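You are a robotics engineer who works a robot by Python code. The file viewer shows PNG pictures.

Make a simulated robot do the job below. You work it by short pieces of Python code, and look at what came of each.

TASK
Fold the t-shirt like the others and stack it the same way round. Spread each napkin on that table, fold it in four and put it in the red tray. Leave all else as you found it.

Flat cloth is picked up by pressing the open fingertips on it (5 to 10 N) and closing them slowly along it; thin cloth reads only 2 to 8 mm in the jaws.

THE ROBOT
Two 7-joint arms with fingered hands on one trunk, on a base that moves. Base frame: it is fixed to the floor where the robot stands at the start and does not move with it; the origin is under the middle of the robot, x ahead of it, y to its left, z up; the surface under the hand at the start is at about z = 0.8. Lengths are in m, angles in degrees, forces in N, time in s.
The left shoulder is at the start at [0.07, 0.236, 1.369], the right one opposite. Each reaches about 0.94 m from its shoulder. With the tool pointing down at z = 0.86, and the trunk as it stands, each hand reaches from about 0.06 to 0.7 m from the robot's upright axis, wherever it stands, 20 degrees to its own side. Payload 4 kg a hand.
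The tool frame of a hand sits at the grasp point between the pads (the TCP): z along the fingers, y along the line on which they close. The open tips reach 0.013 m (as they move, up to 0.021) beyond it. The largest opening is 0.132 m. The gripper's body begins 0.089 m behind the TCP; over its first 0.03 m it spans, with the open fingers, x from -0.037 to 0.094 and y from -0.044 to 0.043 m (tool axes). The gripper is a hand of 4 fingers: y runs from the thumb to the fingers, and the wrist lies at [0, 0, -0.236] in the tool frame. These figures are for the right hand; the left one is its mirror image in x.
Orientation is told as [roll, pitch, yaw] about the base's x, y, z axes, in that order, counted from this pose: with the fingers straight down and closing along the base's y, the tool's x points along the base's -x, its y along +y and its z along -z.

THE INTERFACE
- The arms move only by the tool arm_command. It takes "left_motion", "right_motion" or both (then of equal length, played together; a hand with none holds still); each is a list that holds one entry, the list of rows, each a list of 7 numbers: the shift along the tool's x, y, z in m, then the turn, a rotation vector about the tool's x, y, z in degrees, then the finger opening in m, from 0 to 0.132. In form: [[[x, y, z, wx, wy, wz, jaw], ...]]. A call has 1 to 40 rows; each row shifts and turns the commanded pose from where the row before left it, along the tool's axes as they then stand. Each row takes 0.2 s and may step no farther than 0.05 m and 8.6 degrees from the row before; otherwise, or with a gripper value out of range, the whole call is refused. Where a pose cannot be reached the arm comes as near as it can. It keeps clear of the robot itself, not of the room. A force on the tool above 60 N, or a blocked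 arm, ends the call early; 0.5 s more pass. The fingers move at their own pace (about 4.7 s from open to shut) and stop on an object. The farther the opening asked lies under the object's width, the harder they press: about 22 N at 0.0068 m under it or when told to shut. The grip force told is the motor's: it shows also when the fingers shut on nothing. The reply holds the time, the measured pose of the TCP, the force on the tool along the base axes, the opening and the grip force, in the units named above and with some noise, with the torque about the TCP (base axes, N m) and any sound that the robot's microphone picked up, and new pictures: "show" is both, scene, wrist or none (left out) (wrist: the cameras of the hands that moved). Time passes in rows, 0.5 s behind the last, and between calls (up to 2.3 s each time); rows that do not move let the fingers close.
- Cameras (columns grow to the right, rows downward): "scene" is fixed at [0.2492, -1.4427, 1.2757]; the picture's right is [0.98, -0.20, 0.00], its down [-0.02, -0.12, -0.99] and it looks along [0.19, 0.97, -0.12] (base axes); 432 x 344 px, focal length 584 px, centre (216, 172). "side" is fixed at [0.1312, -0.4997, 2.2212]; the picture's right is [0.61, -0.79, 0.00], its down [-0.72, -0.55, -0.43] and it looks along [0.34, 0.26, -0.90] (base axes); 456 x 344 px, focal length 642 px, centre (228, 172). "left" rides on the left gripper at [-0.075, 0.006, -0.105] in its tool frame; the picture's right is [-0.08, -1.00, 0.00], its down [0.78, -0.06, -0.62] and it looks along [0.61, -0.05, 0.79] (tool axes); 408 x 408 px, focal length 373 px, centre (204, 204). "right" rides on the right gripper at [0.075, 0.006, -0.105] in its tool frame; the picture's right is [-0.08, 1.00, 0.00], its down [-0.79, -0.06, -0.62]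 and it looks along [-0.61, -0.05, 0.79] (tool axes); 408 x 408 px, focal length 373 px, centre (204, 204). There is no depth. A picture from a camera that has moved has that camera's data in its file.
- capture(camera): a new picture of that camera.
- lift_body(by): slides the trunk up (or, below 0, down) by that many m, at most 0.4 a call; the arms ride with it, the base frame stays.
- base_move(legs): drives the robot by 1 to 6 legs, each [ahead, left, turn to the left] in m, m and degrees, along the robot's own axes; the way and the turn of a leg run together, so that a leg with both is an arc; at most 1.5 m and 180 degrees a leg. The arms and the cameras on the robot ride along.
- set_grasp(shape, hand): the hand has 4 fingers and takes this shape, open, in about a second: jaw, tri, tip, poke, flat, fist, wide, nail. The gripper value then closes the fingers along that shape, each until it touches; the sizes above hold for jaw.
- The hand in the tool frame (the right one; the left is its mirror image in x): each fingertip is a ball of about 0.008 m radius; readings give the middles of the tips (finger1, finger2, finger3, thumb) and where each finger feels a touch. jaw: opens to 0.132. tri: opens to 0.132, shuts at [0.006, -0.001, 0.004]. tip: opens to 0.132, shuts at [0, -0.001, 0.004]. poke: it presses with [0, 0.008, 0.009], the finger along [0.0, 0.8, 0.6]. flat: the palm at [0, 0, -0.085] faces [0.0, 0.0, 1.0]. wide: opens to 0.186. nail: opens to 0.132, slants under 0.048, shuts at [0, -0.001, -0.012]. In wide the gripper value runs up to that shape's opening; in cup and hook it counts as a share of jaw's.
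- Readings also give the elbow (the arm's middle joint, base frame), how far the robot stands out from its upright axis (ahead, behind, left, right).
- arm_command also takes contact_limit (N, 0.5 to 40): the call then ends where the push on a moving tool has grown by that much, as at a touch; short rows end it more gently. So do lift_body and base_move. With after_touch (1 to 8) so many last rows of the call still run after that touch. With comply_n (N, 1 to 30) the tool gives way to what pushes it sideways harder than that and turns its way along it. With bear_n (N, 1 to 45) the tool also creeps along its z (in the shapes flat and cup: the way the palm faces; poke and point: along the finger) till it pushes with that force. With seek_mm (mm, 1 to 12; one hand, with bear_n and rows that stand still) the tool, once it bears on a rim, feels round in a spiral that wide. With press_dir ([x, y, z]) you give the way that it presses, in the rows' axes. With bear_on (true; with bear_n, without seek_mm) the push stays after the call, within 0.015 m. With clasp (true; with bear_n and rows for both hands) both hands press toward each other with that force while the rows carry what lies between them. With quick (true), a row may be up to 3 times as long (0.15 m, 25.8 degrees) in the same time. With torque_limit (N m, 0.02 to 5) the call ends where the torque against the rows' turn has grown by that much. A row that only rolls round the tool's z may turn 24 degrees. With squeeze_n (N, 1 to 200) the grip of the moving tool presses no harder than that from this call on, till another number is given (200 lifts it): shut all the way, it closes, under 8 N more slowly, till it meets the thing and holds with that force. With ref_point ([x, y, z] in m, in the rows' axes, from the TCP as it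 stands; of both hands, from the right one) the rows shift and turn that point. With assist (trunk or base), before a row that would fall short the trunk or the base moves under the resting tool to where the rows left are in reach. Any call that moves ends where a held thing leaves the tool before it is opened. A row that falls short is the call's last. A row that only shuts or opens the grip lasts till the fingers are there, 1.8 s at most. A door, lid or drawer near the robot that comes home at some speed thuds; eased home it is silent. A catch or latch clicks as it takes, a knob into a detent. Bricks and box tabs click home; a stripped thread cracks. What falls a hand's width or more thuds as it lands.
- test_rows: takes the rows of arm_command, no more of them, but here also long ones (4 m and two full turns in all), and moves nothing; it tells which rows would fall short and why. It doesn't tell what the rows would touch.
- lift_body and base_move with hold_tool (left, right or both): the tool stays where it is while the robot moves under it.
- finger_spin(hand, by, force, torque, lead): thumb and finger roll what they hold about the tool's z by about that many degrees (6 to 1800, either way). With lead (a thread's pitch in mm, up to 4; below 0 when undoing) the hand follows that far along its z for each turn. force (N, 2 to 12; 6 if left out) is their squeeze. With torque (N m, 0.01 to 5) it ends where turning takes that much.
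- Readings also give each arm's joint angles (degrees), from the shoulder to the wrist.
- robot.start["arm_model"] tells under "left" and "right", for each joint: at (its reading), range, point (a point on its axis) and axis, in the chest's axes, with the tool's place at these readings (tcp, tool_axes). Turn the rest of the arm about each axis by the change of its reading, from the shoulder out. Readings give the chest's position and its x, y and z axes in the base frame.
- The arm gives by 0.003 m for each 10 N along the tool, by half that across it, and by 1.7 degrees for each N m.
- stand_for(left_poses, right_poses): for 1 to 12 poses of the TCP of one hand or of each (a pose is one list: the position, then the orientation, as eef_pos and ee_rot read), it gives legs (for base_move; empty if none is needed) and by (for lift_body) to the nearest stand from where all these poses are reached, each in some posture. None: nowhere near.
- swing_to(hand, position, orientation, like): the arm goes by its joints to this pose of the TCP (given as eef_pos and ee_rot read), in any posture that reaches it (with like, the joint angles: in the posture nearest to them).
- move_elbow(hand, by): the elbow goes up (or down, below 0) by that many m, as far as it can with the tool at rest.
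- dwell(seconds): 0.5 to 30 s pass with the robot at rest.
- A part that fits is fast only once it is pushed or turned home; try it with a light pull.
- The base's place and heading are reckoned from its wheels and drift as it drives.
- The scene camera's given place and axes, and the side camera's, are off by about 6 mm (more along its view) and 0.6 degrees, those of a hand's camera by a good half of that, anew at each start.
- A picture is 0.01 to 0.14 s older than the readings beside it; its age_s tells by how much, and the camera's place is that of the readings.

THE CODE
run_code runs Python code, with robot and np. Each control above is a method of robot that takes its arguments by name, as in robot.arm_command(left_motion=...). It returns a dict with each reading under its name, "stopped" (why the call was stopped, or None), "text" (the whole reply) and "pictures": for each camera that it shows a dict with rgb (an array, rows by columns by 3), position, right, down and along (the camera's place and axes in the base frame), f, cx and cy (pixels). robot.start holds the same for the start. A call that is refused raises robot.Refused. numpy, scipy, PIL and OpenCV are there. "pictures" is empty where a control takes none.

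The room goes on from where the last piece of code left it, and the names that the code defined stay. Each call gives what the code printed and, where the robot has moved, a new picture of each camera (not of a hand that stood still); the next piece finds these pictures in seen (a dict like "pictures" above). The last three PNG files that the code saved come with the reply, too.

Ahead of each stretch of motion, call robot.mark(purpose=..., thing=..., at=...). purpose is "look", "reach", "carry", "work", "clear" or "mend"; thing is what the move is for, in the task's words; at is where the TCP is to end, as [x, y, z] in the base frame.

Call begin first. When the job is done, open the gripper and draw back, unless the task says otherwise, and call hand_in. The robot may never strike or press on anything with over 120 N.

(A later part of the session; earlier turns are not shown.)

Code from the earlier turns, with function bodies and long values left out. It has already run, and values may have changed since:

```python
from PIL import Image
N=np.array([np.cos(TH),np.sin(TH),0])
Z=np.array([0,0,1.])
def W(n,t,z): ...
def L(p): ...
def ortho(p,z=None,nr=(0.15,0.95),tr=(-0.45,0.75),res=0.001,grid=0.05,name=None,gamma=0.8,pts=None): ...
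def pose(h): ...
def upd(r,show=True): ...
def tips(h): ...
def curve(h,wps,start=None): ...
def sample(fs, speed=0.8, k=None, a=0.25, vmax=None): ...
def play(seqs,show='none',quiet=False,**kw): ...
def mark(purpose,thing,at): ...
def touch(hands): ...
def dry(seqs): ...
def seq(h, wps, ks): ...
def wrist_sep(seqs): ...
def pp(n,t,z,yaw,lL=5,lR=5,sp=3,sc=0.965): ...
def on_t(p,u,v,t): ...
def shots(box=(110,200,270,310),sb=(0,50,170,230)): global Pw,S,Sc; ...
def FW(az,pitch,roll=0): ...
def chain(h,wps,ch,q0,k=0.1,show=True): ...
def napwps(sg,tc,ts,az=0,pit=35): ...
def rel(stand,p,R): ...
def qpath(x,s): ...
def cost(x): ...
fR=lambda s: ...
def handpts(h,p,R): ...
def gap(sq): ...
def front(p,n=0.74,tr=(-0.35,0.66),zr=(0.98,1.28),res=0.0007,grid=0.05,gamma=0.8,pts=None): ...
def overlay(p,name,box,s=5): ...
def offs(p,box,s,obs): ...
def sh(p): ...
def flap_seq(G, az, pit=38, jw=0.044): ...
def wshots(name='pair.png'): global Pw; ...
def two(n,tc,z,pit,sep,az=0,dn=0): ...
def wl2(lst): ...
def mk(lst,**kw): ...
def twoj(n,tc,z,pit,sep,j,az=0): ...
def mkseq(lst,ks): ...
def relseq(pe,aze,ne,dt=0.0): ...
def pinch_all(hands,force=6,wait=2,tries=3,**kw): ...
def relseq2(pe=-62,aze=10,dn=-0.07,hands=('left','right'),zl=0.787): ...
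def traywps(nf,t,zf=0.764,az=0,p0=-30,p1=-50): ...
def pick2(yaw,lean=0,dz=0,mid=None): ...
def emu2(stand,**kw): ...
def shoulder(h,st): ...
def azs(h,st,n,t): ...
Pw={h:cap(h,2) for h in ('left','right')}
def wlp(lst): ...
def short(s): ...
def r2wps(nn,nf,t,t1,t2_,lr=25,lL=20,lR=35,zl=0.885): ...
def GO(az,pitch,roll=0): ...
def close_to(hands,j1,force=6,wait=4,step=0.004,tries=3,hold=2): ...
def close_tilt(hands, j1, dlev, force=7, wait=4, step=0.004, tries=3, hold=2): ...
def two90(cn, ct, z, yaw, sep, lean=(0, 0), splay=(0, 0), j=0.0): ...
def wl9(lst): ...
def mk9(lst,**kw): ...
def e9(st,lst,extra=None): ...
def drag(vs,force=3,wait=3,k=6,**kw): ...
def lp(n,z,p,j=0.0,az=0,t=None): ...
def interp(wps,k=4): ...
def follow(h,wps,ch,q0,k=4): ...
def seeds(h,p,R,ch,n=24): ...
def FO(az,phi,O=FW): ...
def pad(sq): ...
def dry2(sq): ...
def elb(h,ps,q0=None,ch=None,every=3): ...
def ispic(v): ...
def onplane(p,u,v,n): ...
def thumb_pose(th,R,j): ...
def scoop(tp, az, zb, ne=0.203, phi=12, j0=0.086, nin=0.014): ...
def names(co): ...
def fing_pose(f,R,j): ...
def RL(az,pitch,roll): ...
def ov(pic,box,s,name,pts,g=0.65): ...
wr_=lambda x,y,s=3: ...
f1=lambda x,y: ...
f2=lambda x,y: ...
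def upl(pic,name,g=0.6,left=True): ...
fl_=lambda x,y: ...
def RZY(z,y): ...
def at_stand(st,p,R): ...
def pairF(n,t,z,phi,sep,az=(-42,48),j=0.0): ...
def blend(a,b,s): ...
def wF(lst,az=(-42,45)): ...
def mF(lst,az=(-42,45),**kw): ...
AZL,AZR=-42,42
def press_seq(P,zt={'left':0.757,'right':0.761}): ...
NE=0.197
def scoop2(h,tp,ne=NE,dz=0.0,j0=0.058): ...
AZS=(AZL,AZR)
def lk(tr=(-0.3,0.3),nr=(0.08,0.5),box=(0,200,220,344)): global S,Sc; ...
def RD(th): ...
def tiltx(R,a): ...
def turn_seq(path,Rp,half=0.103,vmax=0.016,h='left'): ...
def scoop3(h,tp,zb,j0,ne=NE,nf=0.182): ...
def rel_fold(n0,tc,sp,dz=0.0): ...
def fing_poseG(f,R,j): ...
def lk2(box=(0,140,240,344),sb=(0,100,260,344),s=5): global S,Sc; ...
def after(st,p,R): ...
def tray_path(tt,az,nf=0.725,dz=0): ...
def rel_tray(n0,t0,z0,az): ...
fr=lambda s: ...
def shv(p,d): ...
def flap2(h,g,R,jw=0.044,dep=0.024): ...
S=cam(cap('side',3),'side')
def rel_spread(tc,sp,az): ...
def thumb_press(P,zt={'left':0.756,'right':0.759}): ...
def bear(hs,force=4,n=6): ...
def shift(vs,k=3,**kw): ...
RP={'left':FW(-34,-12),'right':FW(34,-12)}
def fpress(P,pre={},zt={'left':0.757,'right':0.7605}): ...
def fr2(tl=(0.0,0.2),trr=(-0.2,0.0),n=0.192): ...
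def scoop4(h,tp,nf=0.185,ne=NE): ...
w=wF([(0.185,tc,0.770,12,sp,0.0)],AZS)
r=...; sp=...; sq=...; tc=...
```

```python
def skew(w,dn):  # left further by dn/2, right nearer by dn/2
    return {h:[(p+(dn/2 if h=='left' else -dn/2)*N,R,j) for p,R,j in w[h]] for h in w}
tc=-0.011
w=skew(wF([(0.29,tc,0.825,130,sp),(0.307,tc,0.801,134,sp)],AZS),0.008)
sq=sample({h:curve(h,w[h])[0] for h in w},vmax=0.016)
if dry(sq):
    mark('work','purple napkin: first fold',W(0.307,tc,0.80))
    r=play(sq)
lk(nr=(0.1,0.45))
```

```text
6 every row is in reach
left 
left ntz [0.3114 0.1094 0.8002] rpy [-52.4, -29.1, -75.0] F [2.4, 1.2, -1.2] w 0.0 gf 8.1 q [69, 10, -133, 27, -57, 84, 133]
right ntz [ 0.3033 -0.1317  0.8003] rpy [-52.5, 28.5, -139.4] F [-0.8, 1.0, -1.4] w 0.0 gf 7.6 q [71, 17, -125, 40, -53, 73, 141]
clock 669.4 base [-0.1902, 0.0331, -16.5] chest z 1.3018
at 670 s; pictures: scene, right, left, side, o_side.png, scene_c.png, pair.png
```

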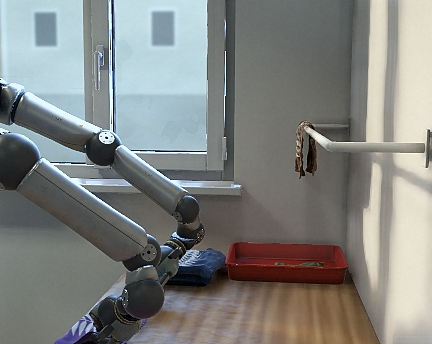

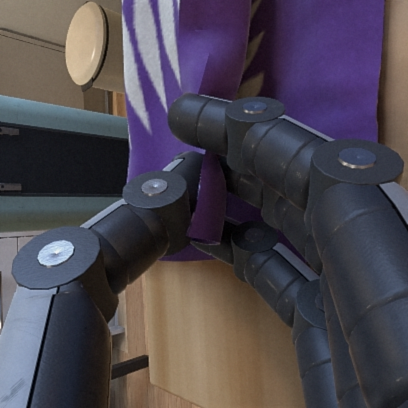

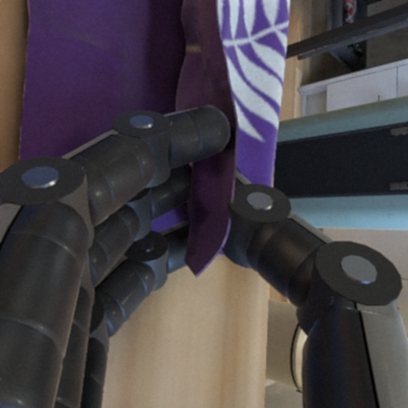

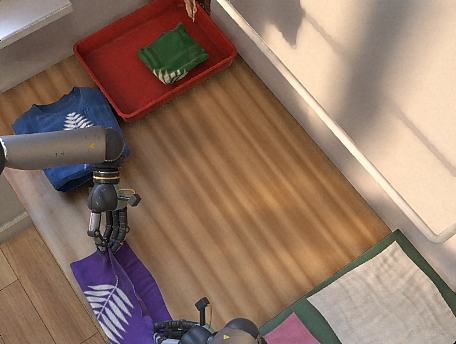

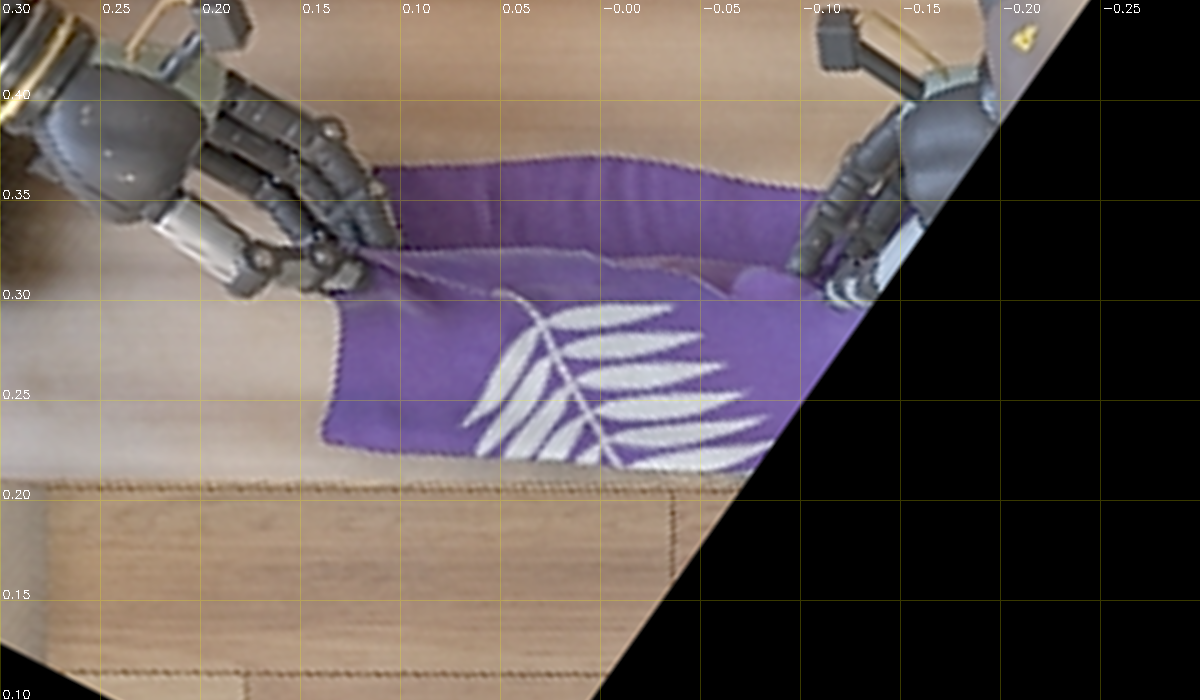

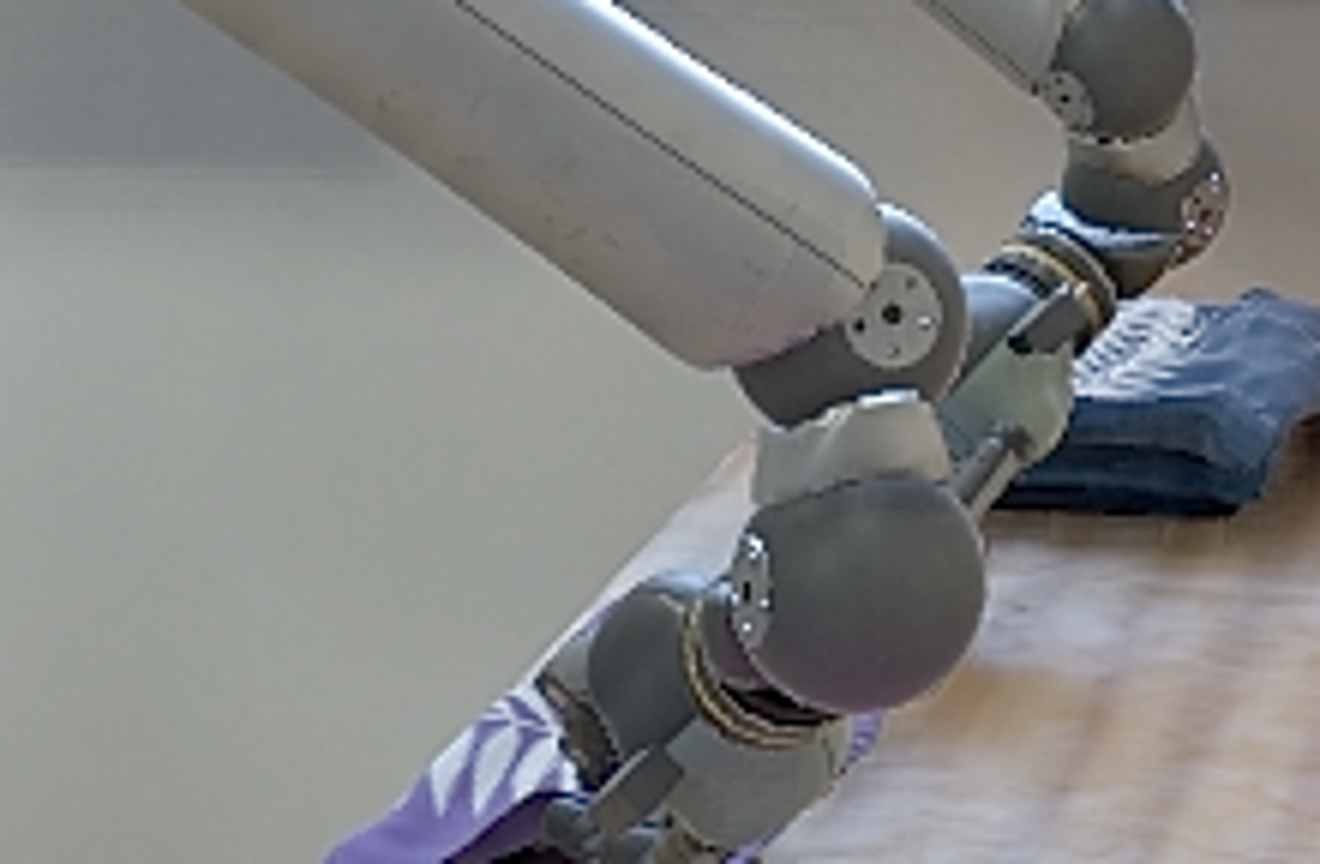

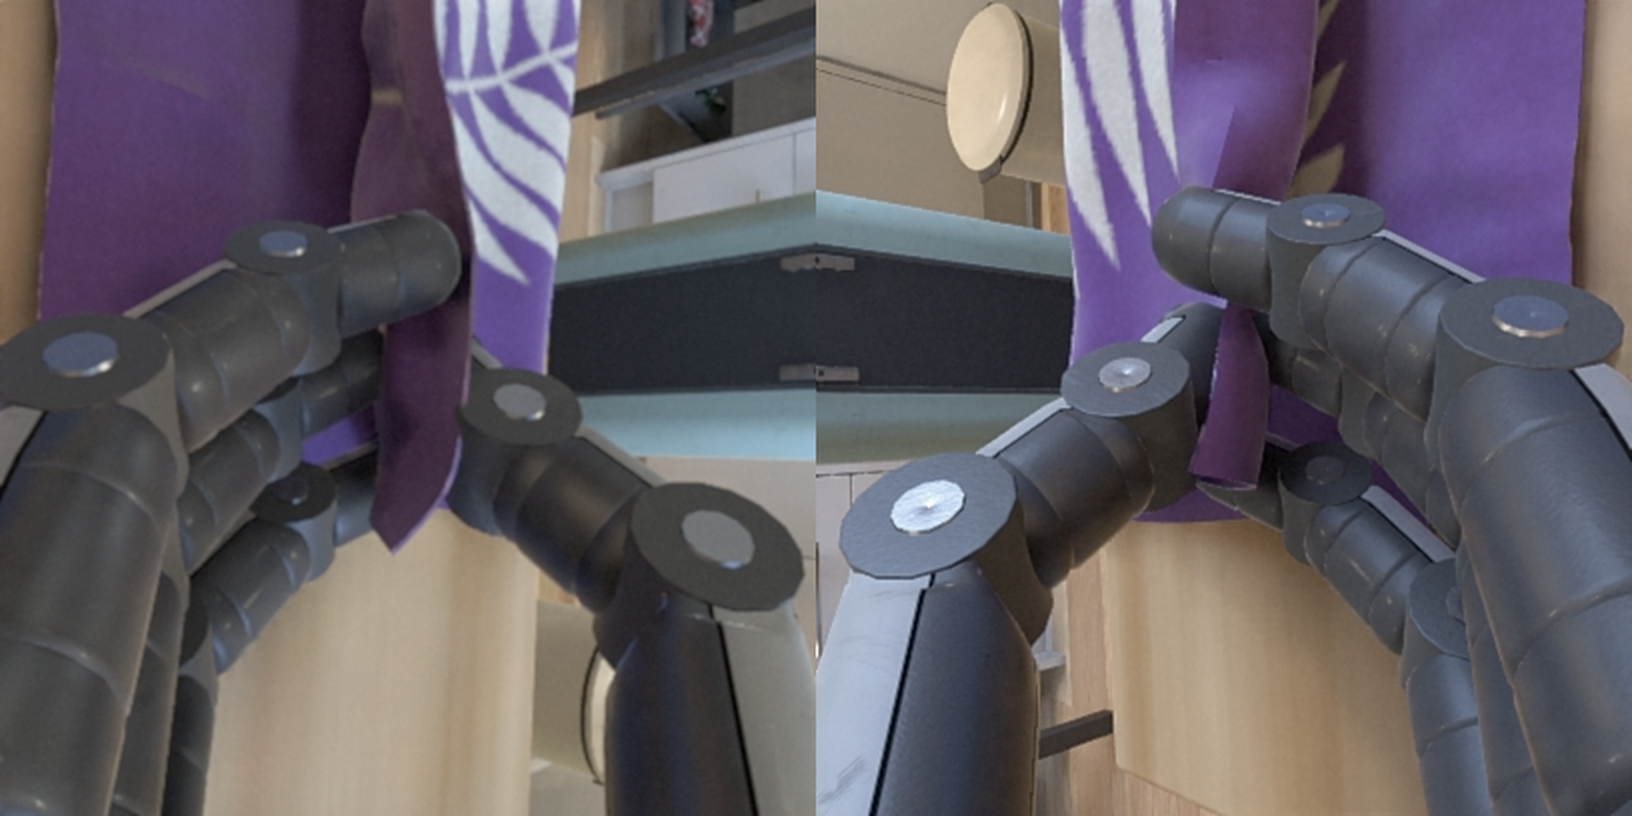

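```python
def rel_fold2(n0,tc,sp,dz=0.0,dn=0.0,ph=134):
    rl=[(n0+0.006,tc,0.800+dz,ph-1,sp,0.012),(n0+0.014,tc,0.802+dz,ph-4,sp,0.026),(n0+0.042,tc,0.806+dz,ph-11,sp+0.01,0.038),(n0+0.055,tc,0.835+dz,ph-22,sp+0.02,0.05)]
    w=skew(wF(rl,AZS),dn);return {h:seq(h,w[h],[3,3,4,3]) for h in w}
sq=rel_fold2(0.308,tc,sp,0.0,0.008)
if dry(sq):
    mark('clear','purple napkin: let go of the first fold',W(0.363,tc,0.835))
    r=play(sq)
lk(nr=(0.1,0.45))
```

```text
13 every row is in reach
left 
left ntz [0.3678 0.1206 0.8354] rpy [-28.8, -38.1, -88.4] F [2.3, 1.0, -1.4] w 0.0488 gf 0.0 q [70, 24, -93, 41, -74, 42, 113]
right ntz [ 0.3588 -0.1426  0.8351] rpy [-28.7, 38.2, -125.7] F [0.1, 0.5, -0.9] w 0.0495 gf 0.0 q [75, 31, -109, 60, -51, 47, 134]
clock 672.7 base [-0.1903, 0.0331, -16.5] chest z 1.3022
at 673 s; pictures: scene, right, left, side, o_side.png, scene_c.png, pair.png
```

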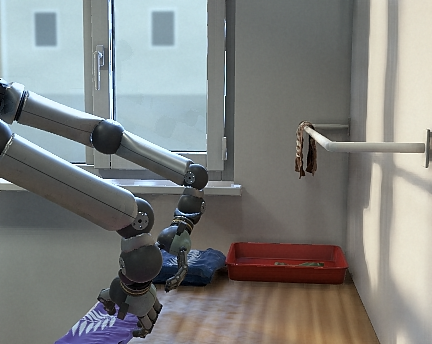

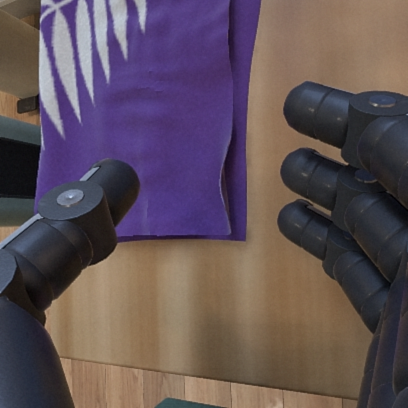

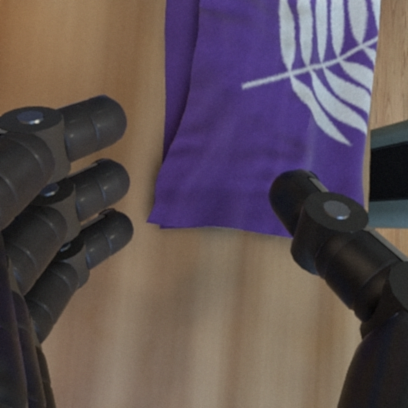

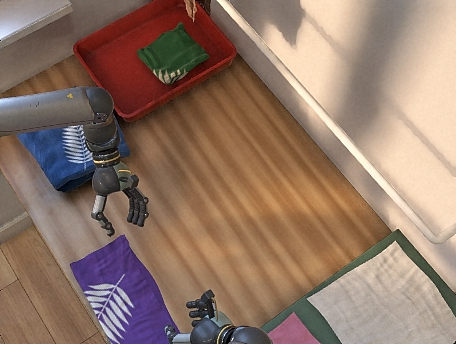

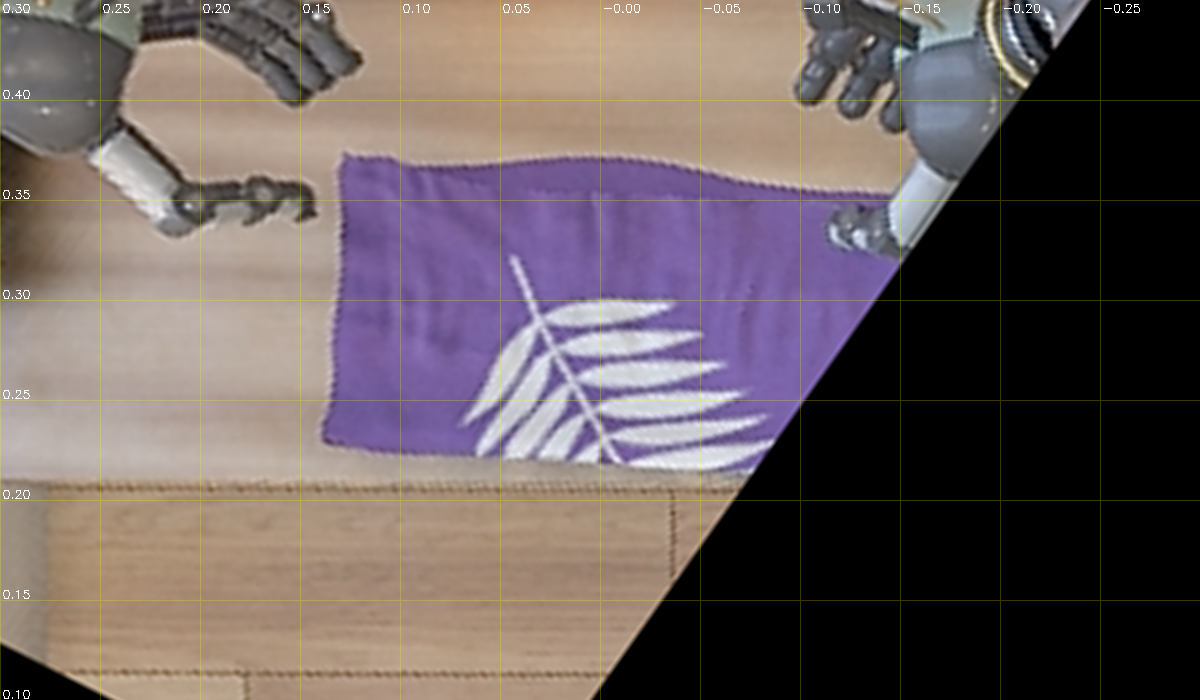

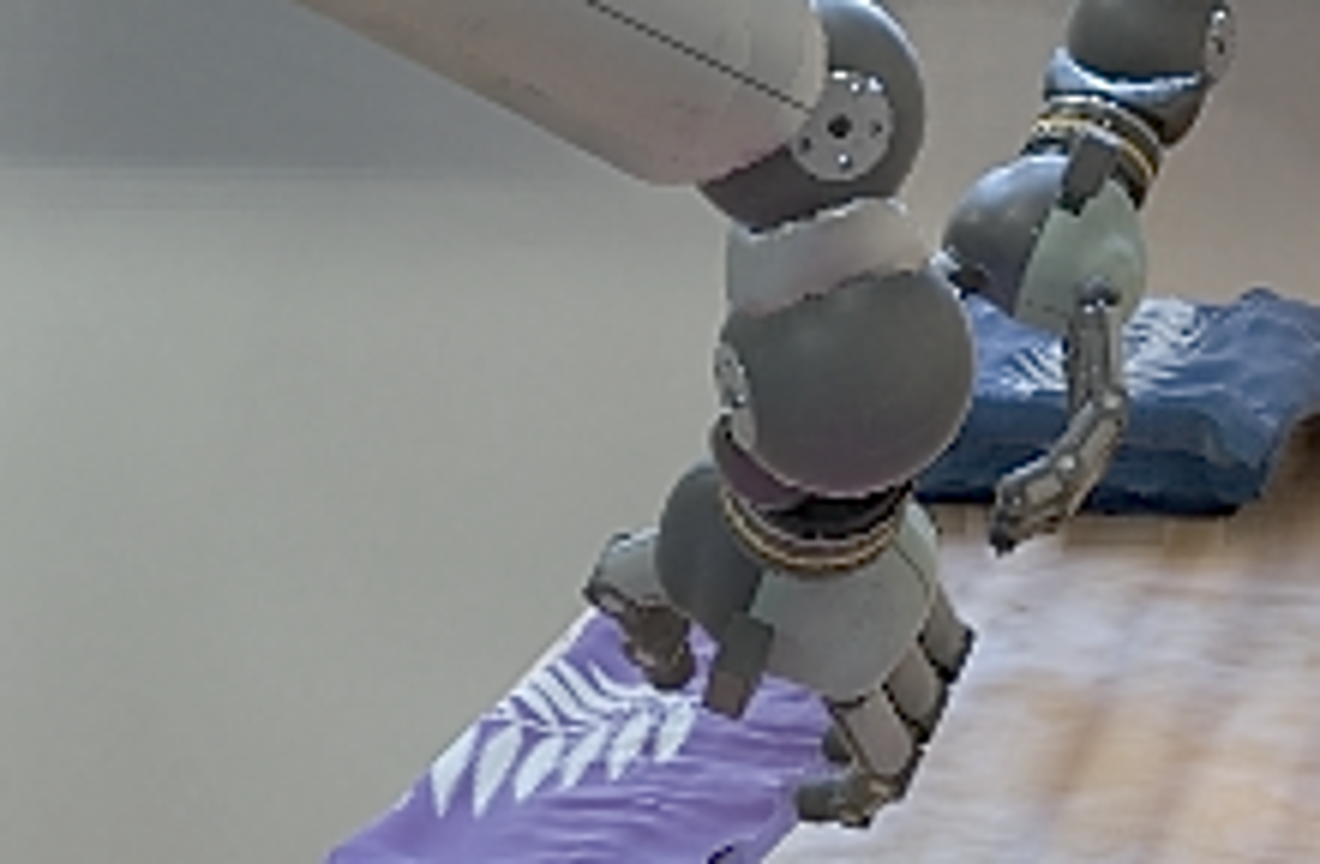

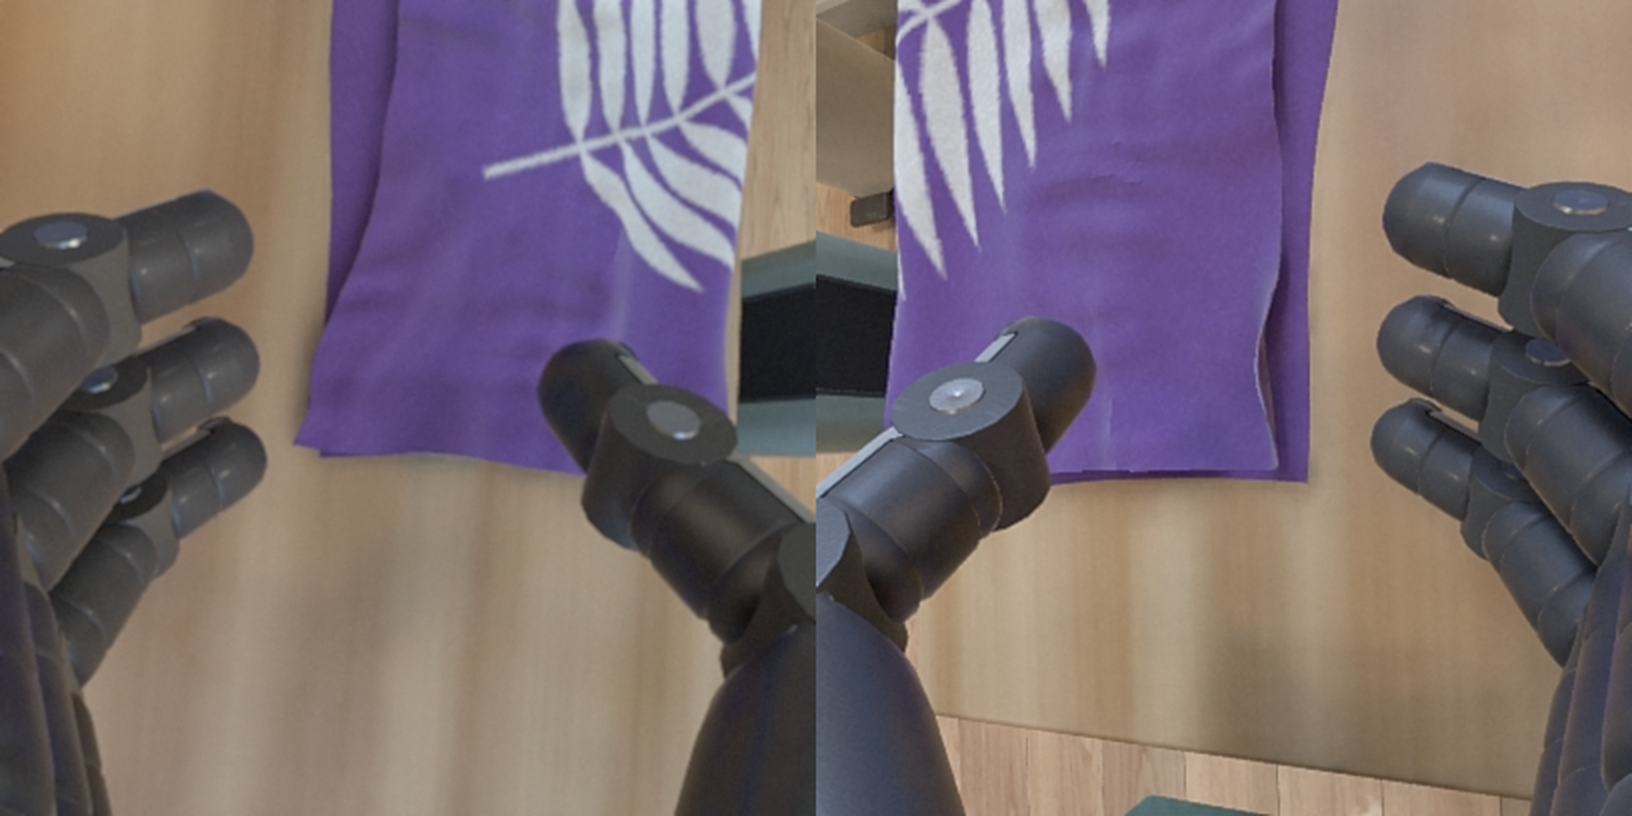

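```python
Rp=tiltx(RD(-93),-0.4)
c0=W(0.298,0.078,0.0)+0.103*RD(-93)[:,1]
ll=[(W(0.35,0.09,0.87),RD(-20),0.095),(W(0.31,0.01,0.845),RD(-70),0.15),(c0+0.80*Z,Rp,0.186)]
rr=[(W(0.31,-0.18,0.875),FO(42,92),0.055),(W(0.19,-0.20,0.865),FO(42,55),0.058),(W(0.145,-0.19,0.81),FO(42,25),0.062)]
sq=sample({'left':curve('left',ll)[0],'right':curve('right',rr)[0]},k=25)
sq['left']+=[(c0+z*Z,Rp,0.186) for z in(0.785,0.772,0.763)];sq=pad(sq)
print(gap(sq))
if dry(sq):
    mark('reach','purple napkin: press to turn it for the second fold',c0+0.755*Z)
    r=play(sq)
    r=upd(robot.arm_command(left_motion=[[[0,0,0,0,0,0,0.186]]*8],bear_n=5))
    touch(['left']);print(L(tips('left')).round(3));lk(nr=(0.1,0.55))
```

```text
0.14
28 every row is in reach
left 
left ntz [ 0.2921 -0.0263  0.7633] rpy [0.5, -0.1, 159.7] F [0.5, 0.5, -0.7] w 0.1851 gf 0.1 q [79, 3, -118, 77, -60, -5, 72]
right ntz [ 0.144  -0.1891  0.8091] rpy [71.3, 16.4, -68.0] F [1.4, -2.8, -0.9] w 0.0604 gf 0.0 q [29, 64, -119, 110, 54, 8, 57]
clock 679.6 base [-0.1902, 0.033, -16.5] chest z 1.3018
left ntz [ 0.2919 -0.0263  0.7524] rpy [0.4, 0.0, 159.8] F [0.0, 0.4, 4.9] w 0.1858 gf 0.0 q [78, 2, -118, 75, -59, -5, 71]
right ntz [ 0.1442 -0.1886  0.8087] rpy [71.3, 16.4, -68.0] F [1.1, -2.8, -1.1] w 0.0604 gf 0.0 q [29, 64, -119, 110, 53, 8, 57]
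clock 681.7 base [-0.1903, 0.033, -16.5] chest z 1.3019
left [] M tool [-0.052 -0.055 -0.01 ] F tool [-0.1 -0.3 -4.9]
[[ 0.287  -0.1277  0.7654]
 [ 0.2969  0.0767  0.7695]] [[0.0004, 0.1017, -0.0123], [-0.0004, -0.103, -0.0178]]
[[ 0.263 -0.126  0.765]
 [ 0.287 -0.128  0.765]
 [ 0.31  -0.129  0.766]
 [ 0.297  0.077  0.769]]
at 682 s; pictures: scene, right, left, side, o_side.png, scene_c.png, pair.png
```

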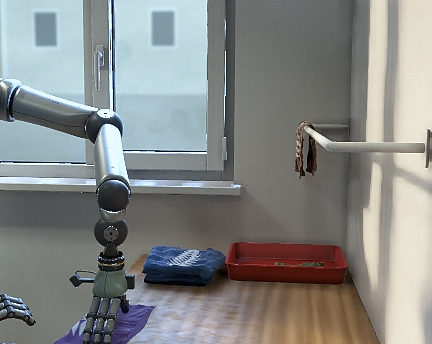

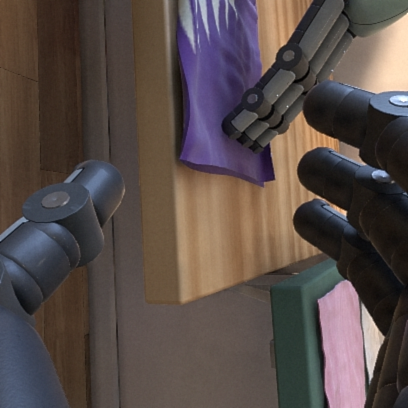

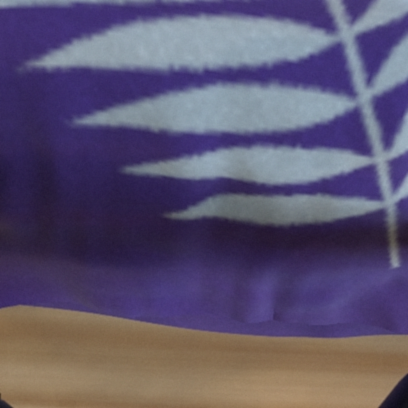

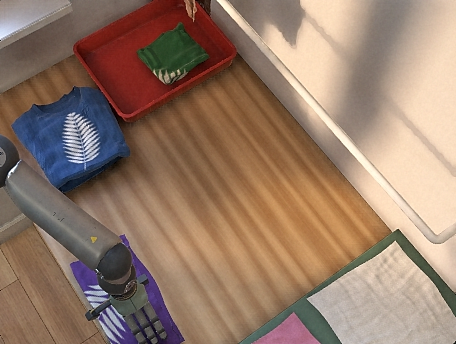

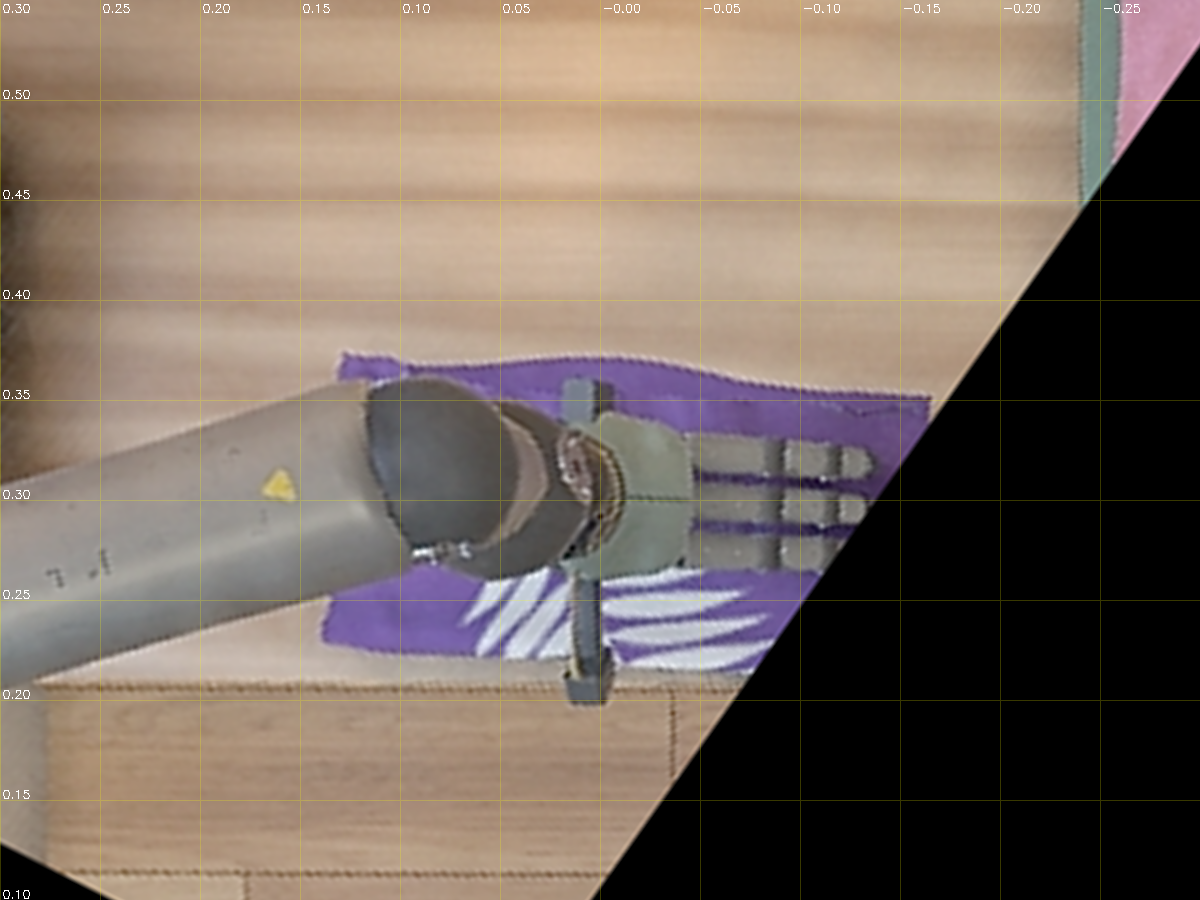

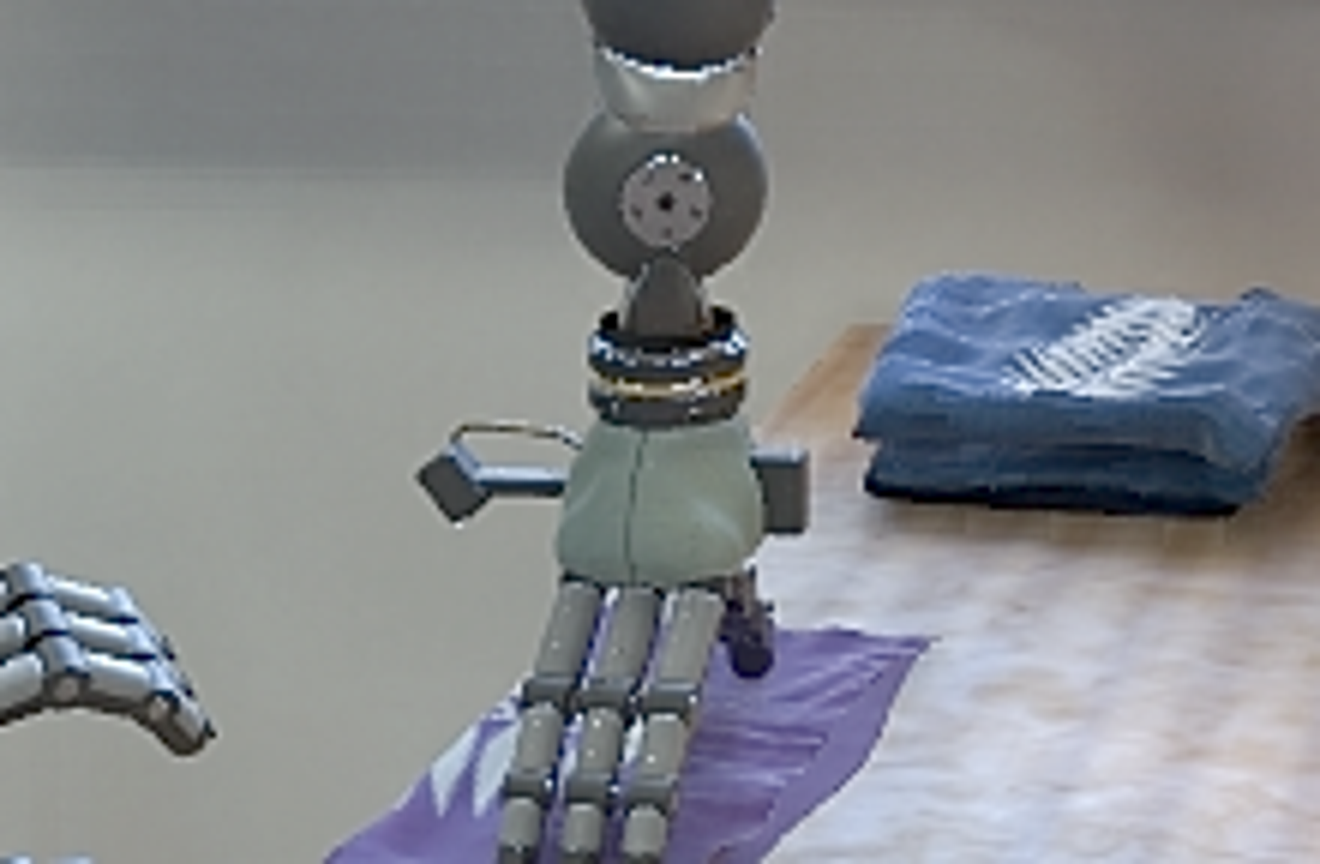

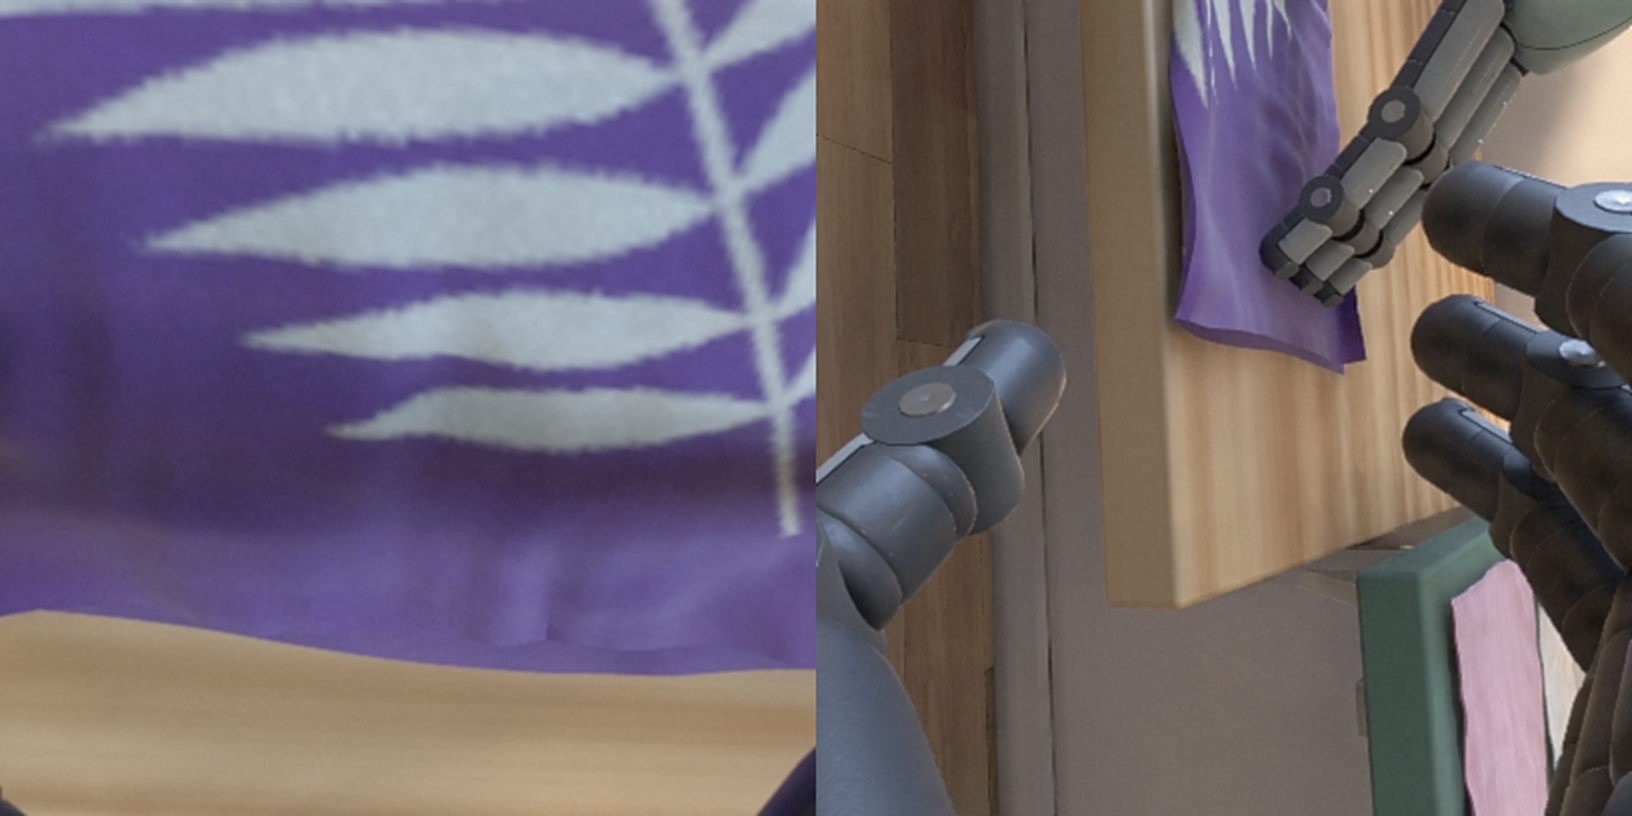

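```python
sq=turn_seq([(30,0.304,0.074),(60,0.285,0.067),(84,0.252,0.059),(94,0.232,0.055)],Rp)
p,R=pose('left');sq['left']=[(p,R,0.186)]*1+sq['left']
if dry(sq):
    mark('work','purple napkin: turn the strip end-on',sq['left'][-1][0])
    r=play(sq,bear_n=5);touch(['left']);lk(nr=(0.1,0.55))
```

```text
17 every row is in reach
left 
left ntz [0.3366 0.056  0.7527] rpy [0.5, -0.1, -106.3] F [1.5, -0.4, 5.3] w 0.1855 gf 0.0 q [65, 16, -94, 70, -71, -19, 142]
right ntz [ 0.1443 -0.1888  0.8088] rpy [71.3, 16.4, -68.0] F [1.2, -2.7, -0.9] w 0.0604 gf 0.0 q [29, 64, -119, 110, 54, 8, 57]
clock 685.6 base [-0.1902, 0.033, -16.5] chest z 1.3019
left [] M tool [ 0.145 -0.075  0.149] F tool [ 0.   1.6 -5.3]
[[0.4382 0.0581 0.7659]
 [0.2344 0.0543 0.7675]] [[0.0004, 0.1017, -0.0123], [-0.0002, -0.1021, -0.0157]]
at 686 s; pictures: scene, left, side, o_side.png, scene_c.png, pair.png
```

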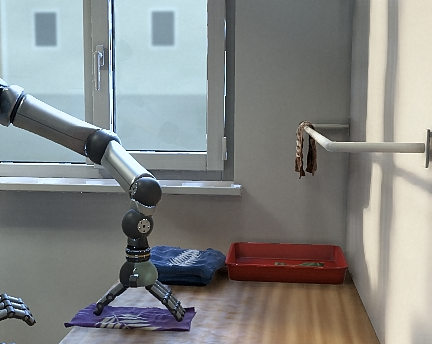

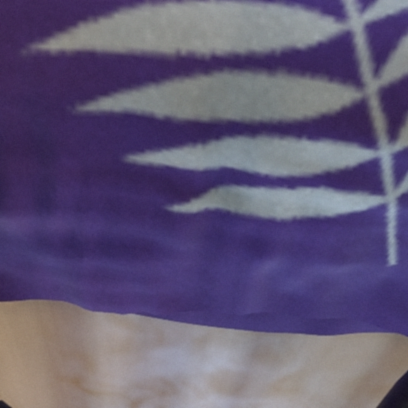

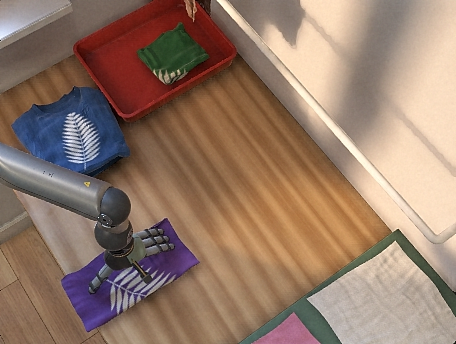

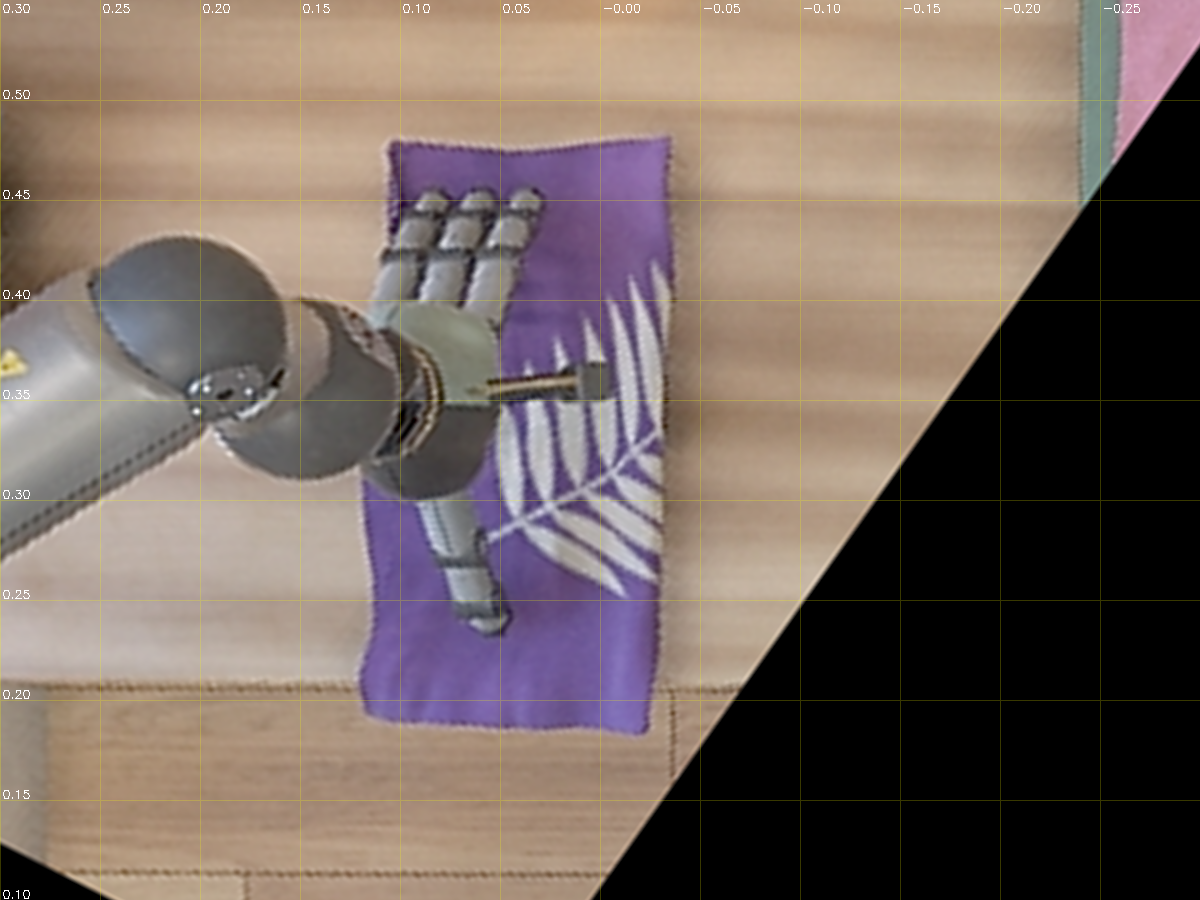

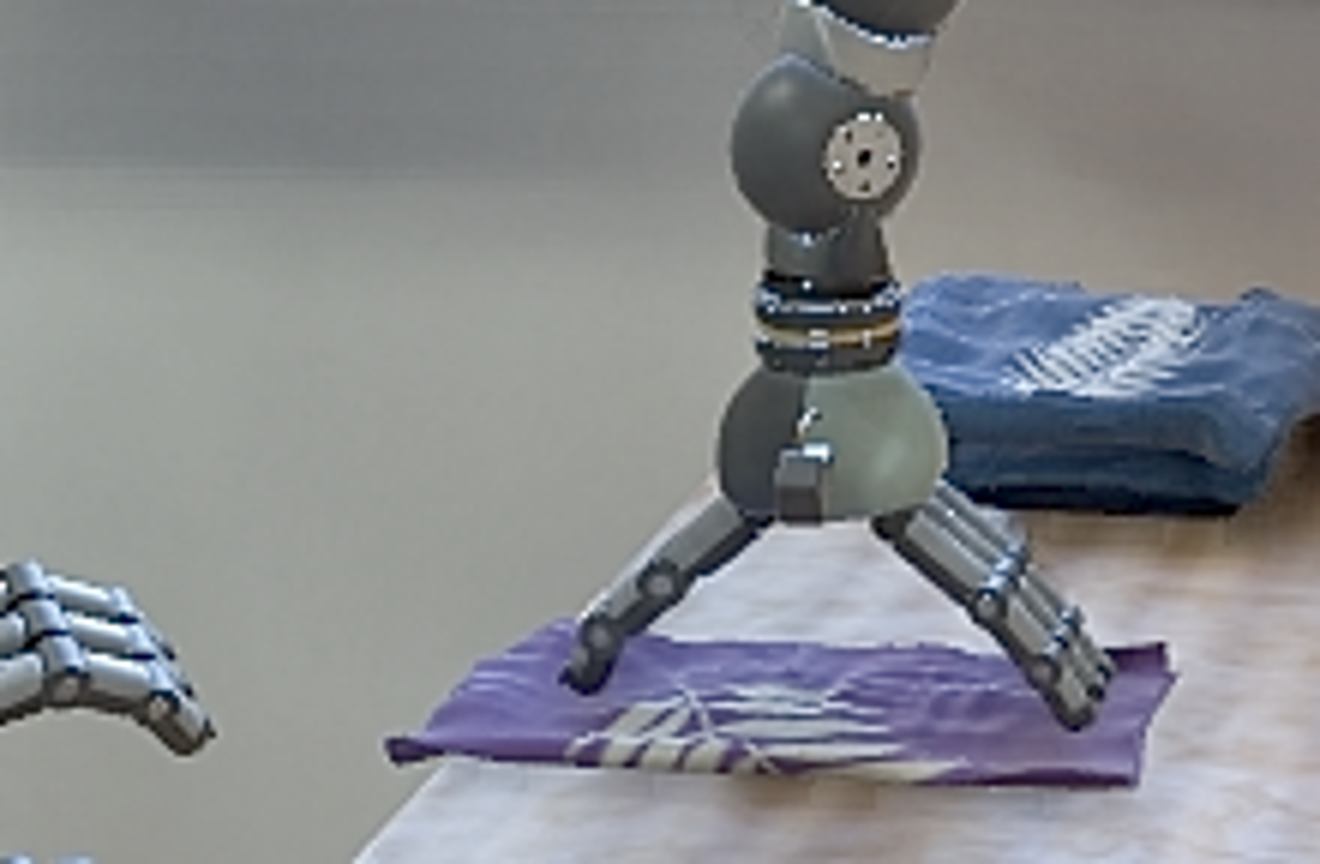

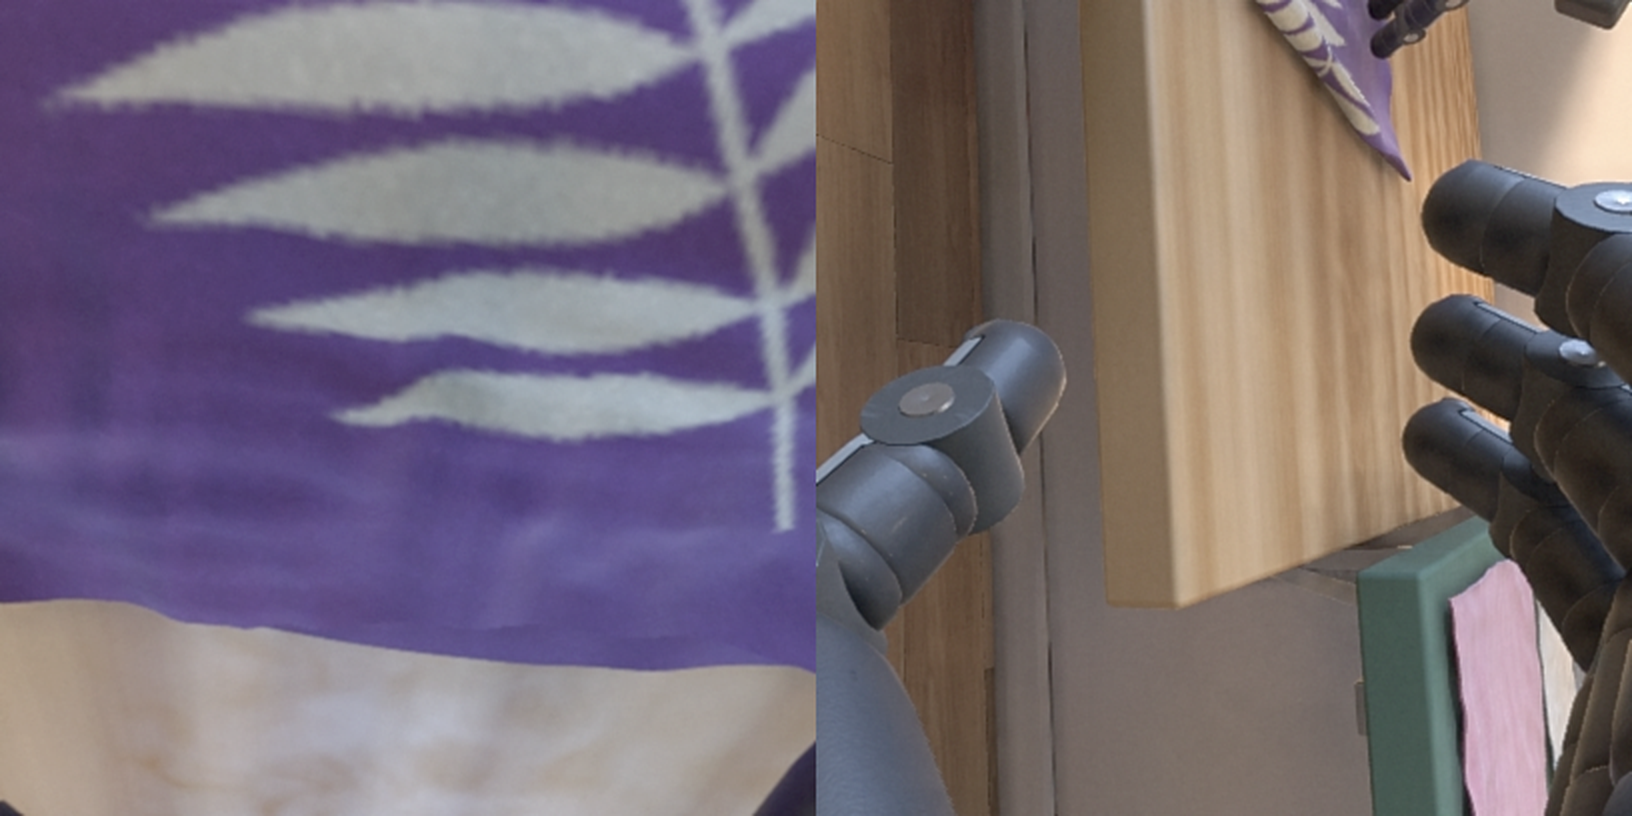

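```python
sq=turn_seq([(95,0.22,0.053),(96,0.208,0.051)],Rp,vmax=0.008)
p,R=pose('left');sq['left']=[(p,R,0.186)]*1+sq['left']
mark('work','purple napkin: slide its end over the edge',sq['left'][-1][0])
r=play(sq,bear_n=5,quiet=True)
def to_prescoop(tL,tR):
    Rl=FO(-42,12);Rr=FO(42,12);p,R=pose('left');n0,t0,z0=L(p)
    ll=[(W(n0-0.005,t0+0.002,0.785),R,0.186),(W(0.235,0.10,0.85),FO(-25,62),0.12),(W(0.15,0.115,0.82),FO(-40,28),0.078),thumb_pose(W(0.14,tL+0.006,0.708),Rl,0.066)]
    rr=[(W(0.135,-0.09,0.78),FO(42,18),0.066),thumb_pose(W(0.14,tR-0.006,0.705),Rr,0.068)]
    return sample({'left':curve('left',ll)[0],'right':curve('right',rr)[0]},k=21)
sq=to_prescoop(0.088,0.0)
print(gap(sq))
if not r['stopped'] and dry(sq):
    mark('reach','purple napkin: near end for the second fold',sq['left'][-1][0])
    r=play(sq)
lk(nr=(0.1,0.55))
a=front(Pw['left'],n=0.193,tr=(-0.08,0.17),zr=(0.68,0.80),res=0.00025,grid=0.02,gamma=0.6)
b=front(Pw['right'],n=0.193,tr=(-0.08,0.17),zr=(0.68,0.80),res=0.00025,grid=0.02,gamma=0.6)
Image.fromarray(np.vstack([a,b])).save('o2.png');ortho(S,name='o_side.png',tr=(-0.2,0.3),nr=(0.1,0.55),gamma=0.65,res=0.0005);
```

```text
0.045
21 every row is in reach
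left 
left ntz [0.1446 0.0982 0.7484] rpy [80.6, -8.4, -148.6] F [2.3, -0.2, -2.2] w 0.0673 gf 0.0 q [11, 48, -101, 89, 56, 18, 50]
right ntz [ 0.146  -0.0084  0.7492] rpy [80.7, 8.1, -65.9] F [1.1, -3.2, -1.6] w 0.067 gf 0.1 q [18, 32, -112, 87, 63, 3, 45]
clock 692.6 base [-0.1902, 0.033, -16.5] chest z 1.3017
at 693 s; pictures: scene, right, left, side, pair.png, o2.png, o_side.png
```

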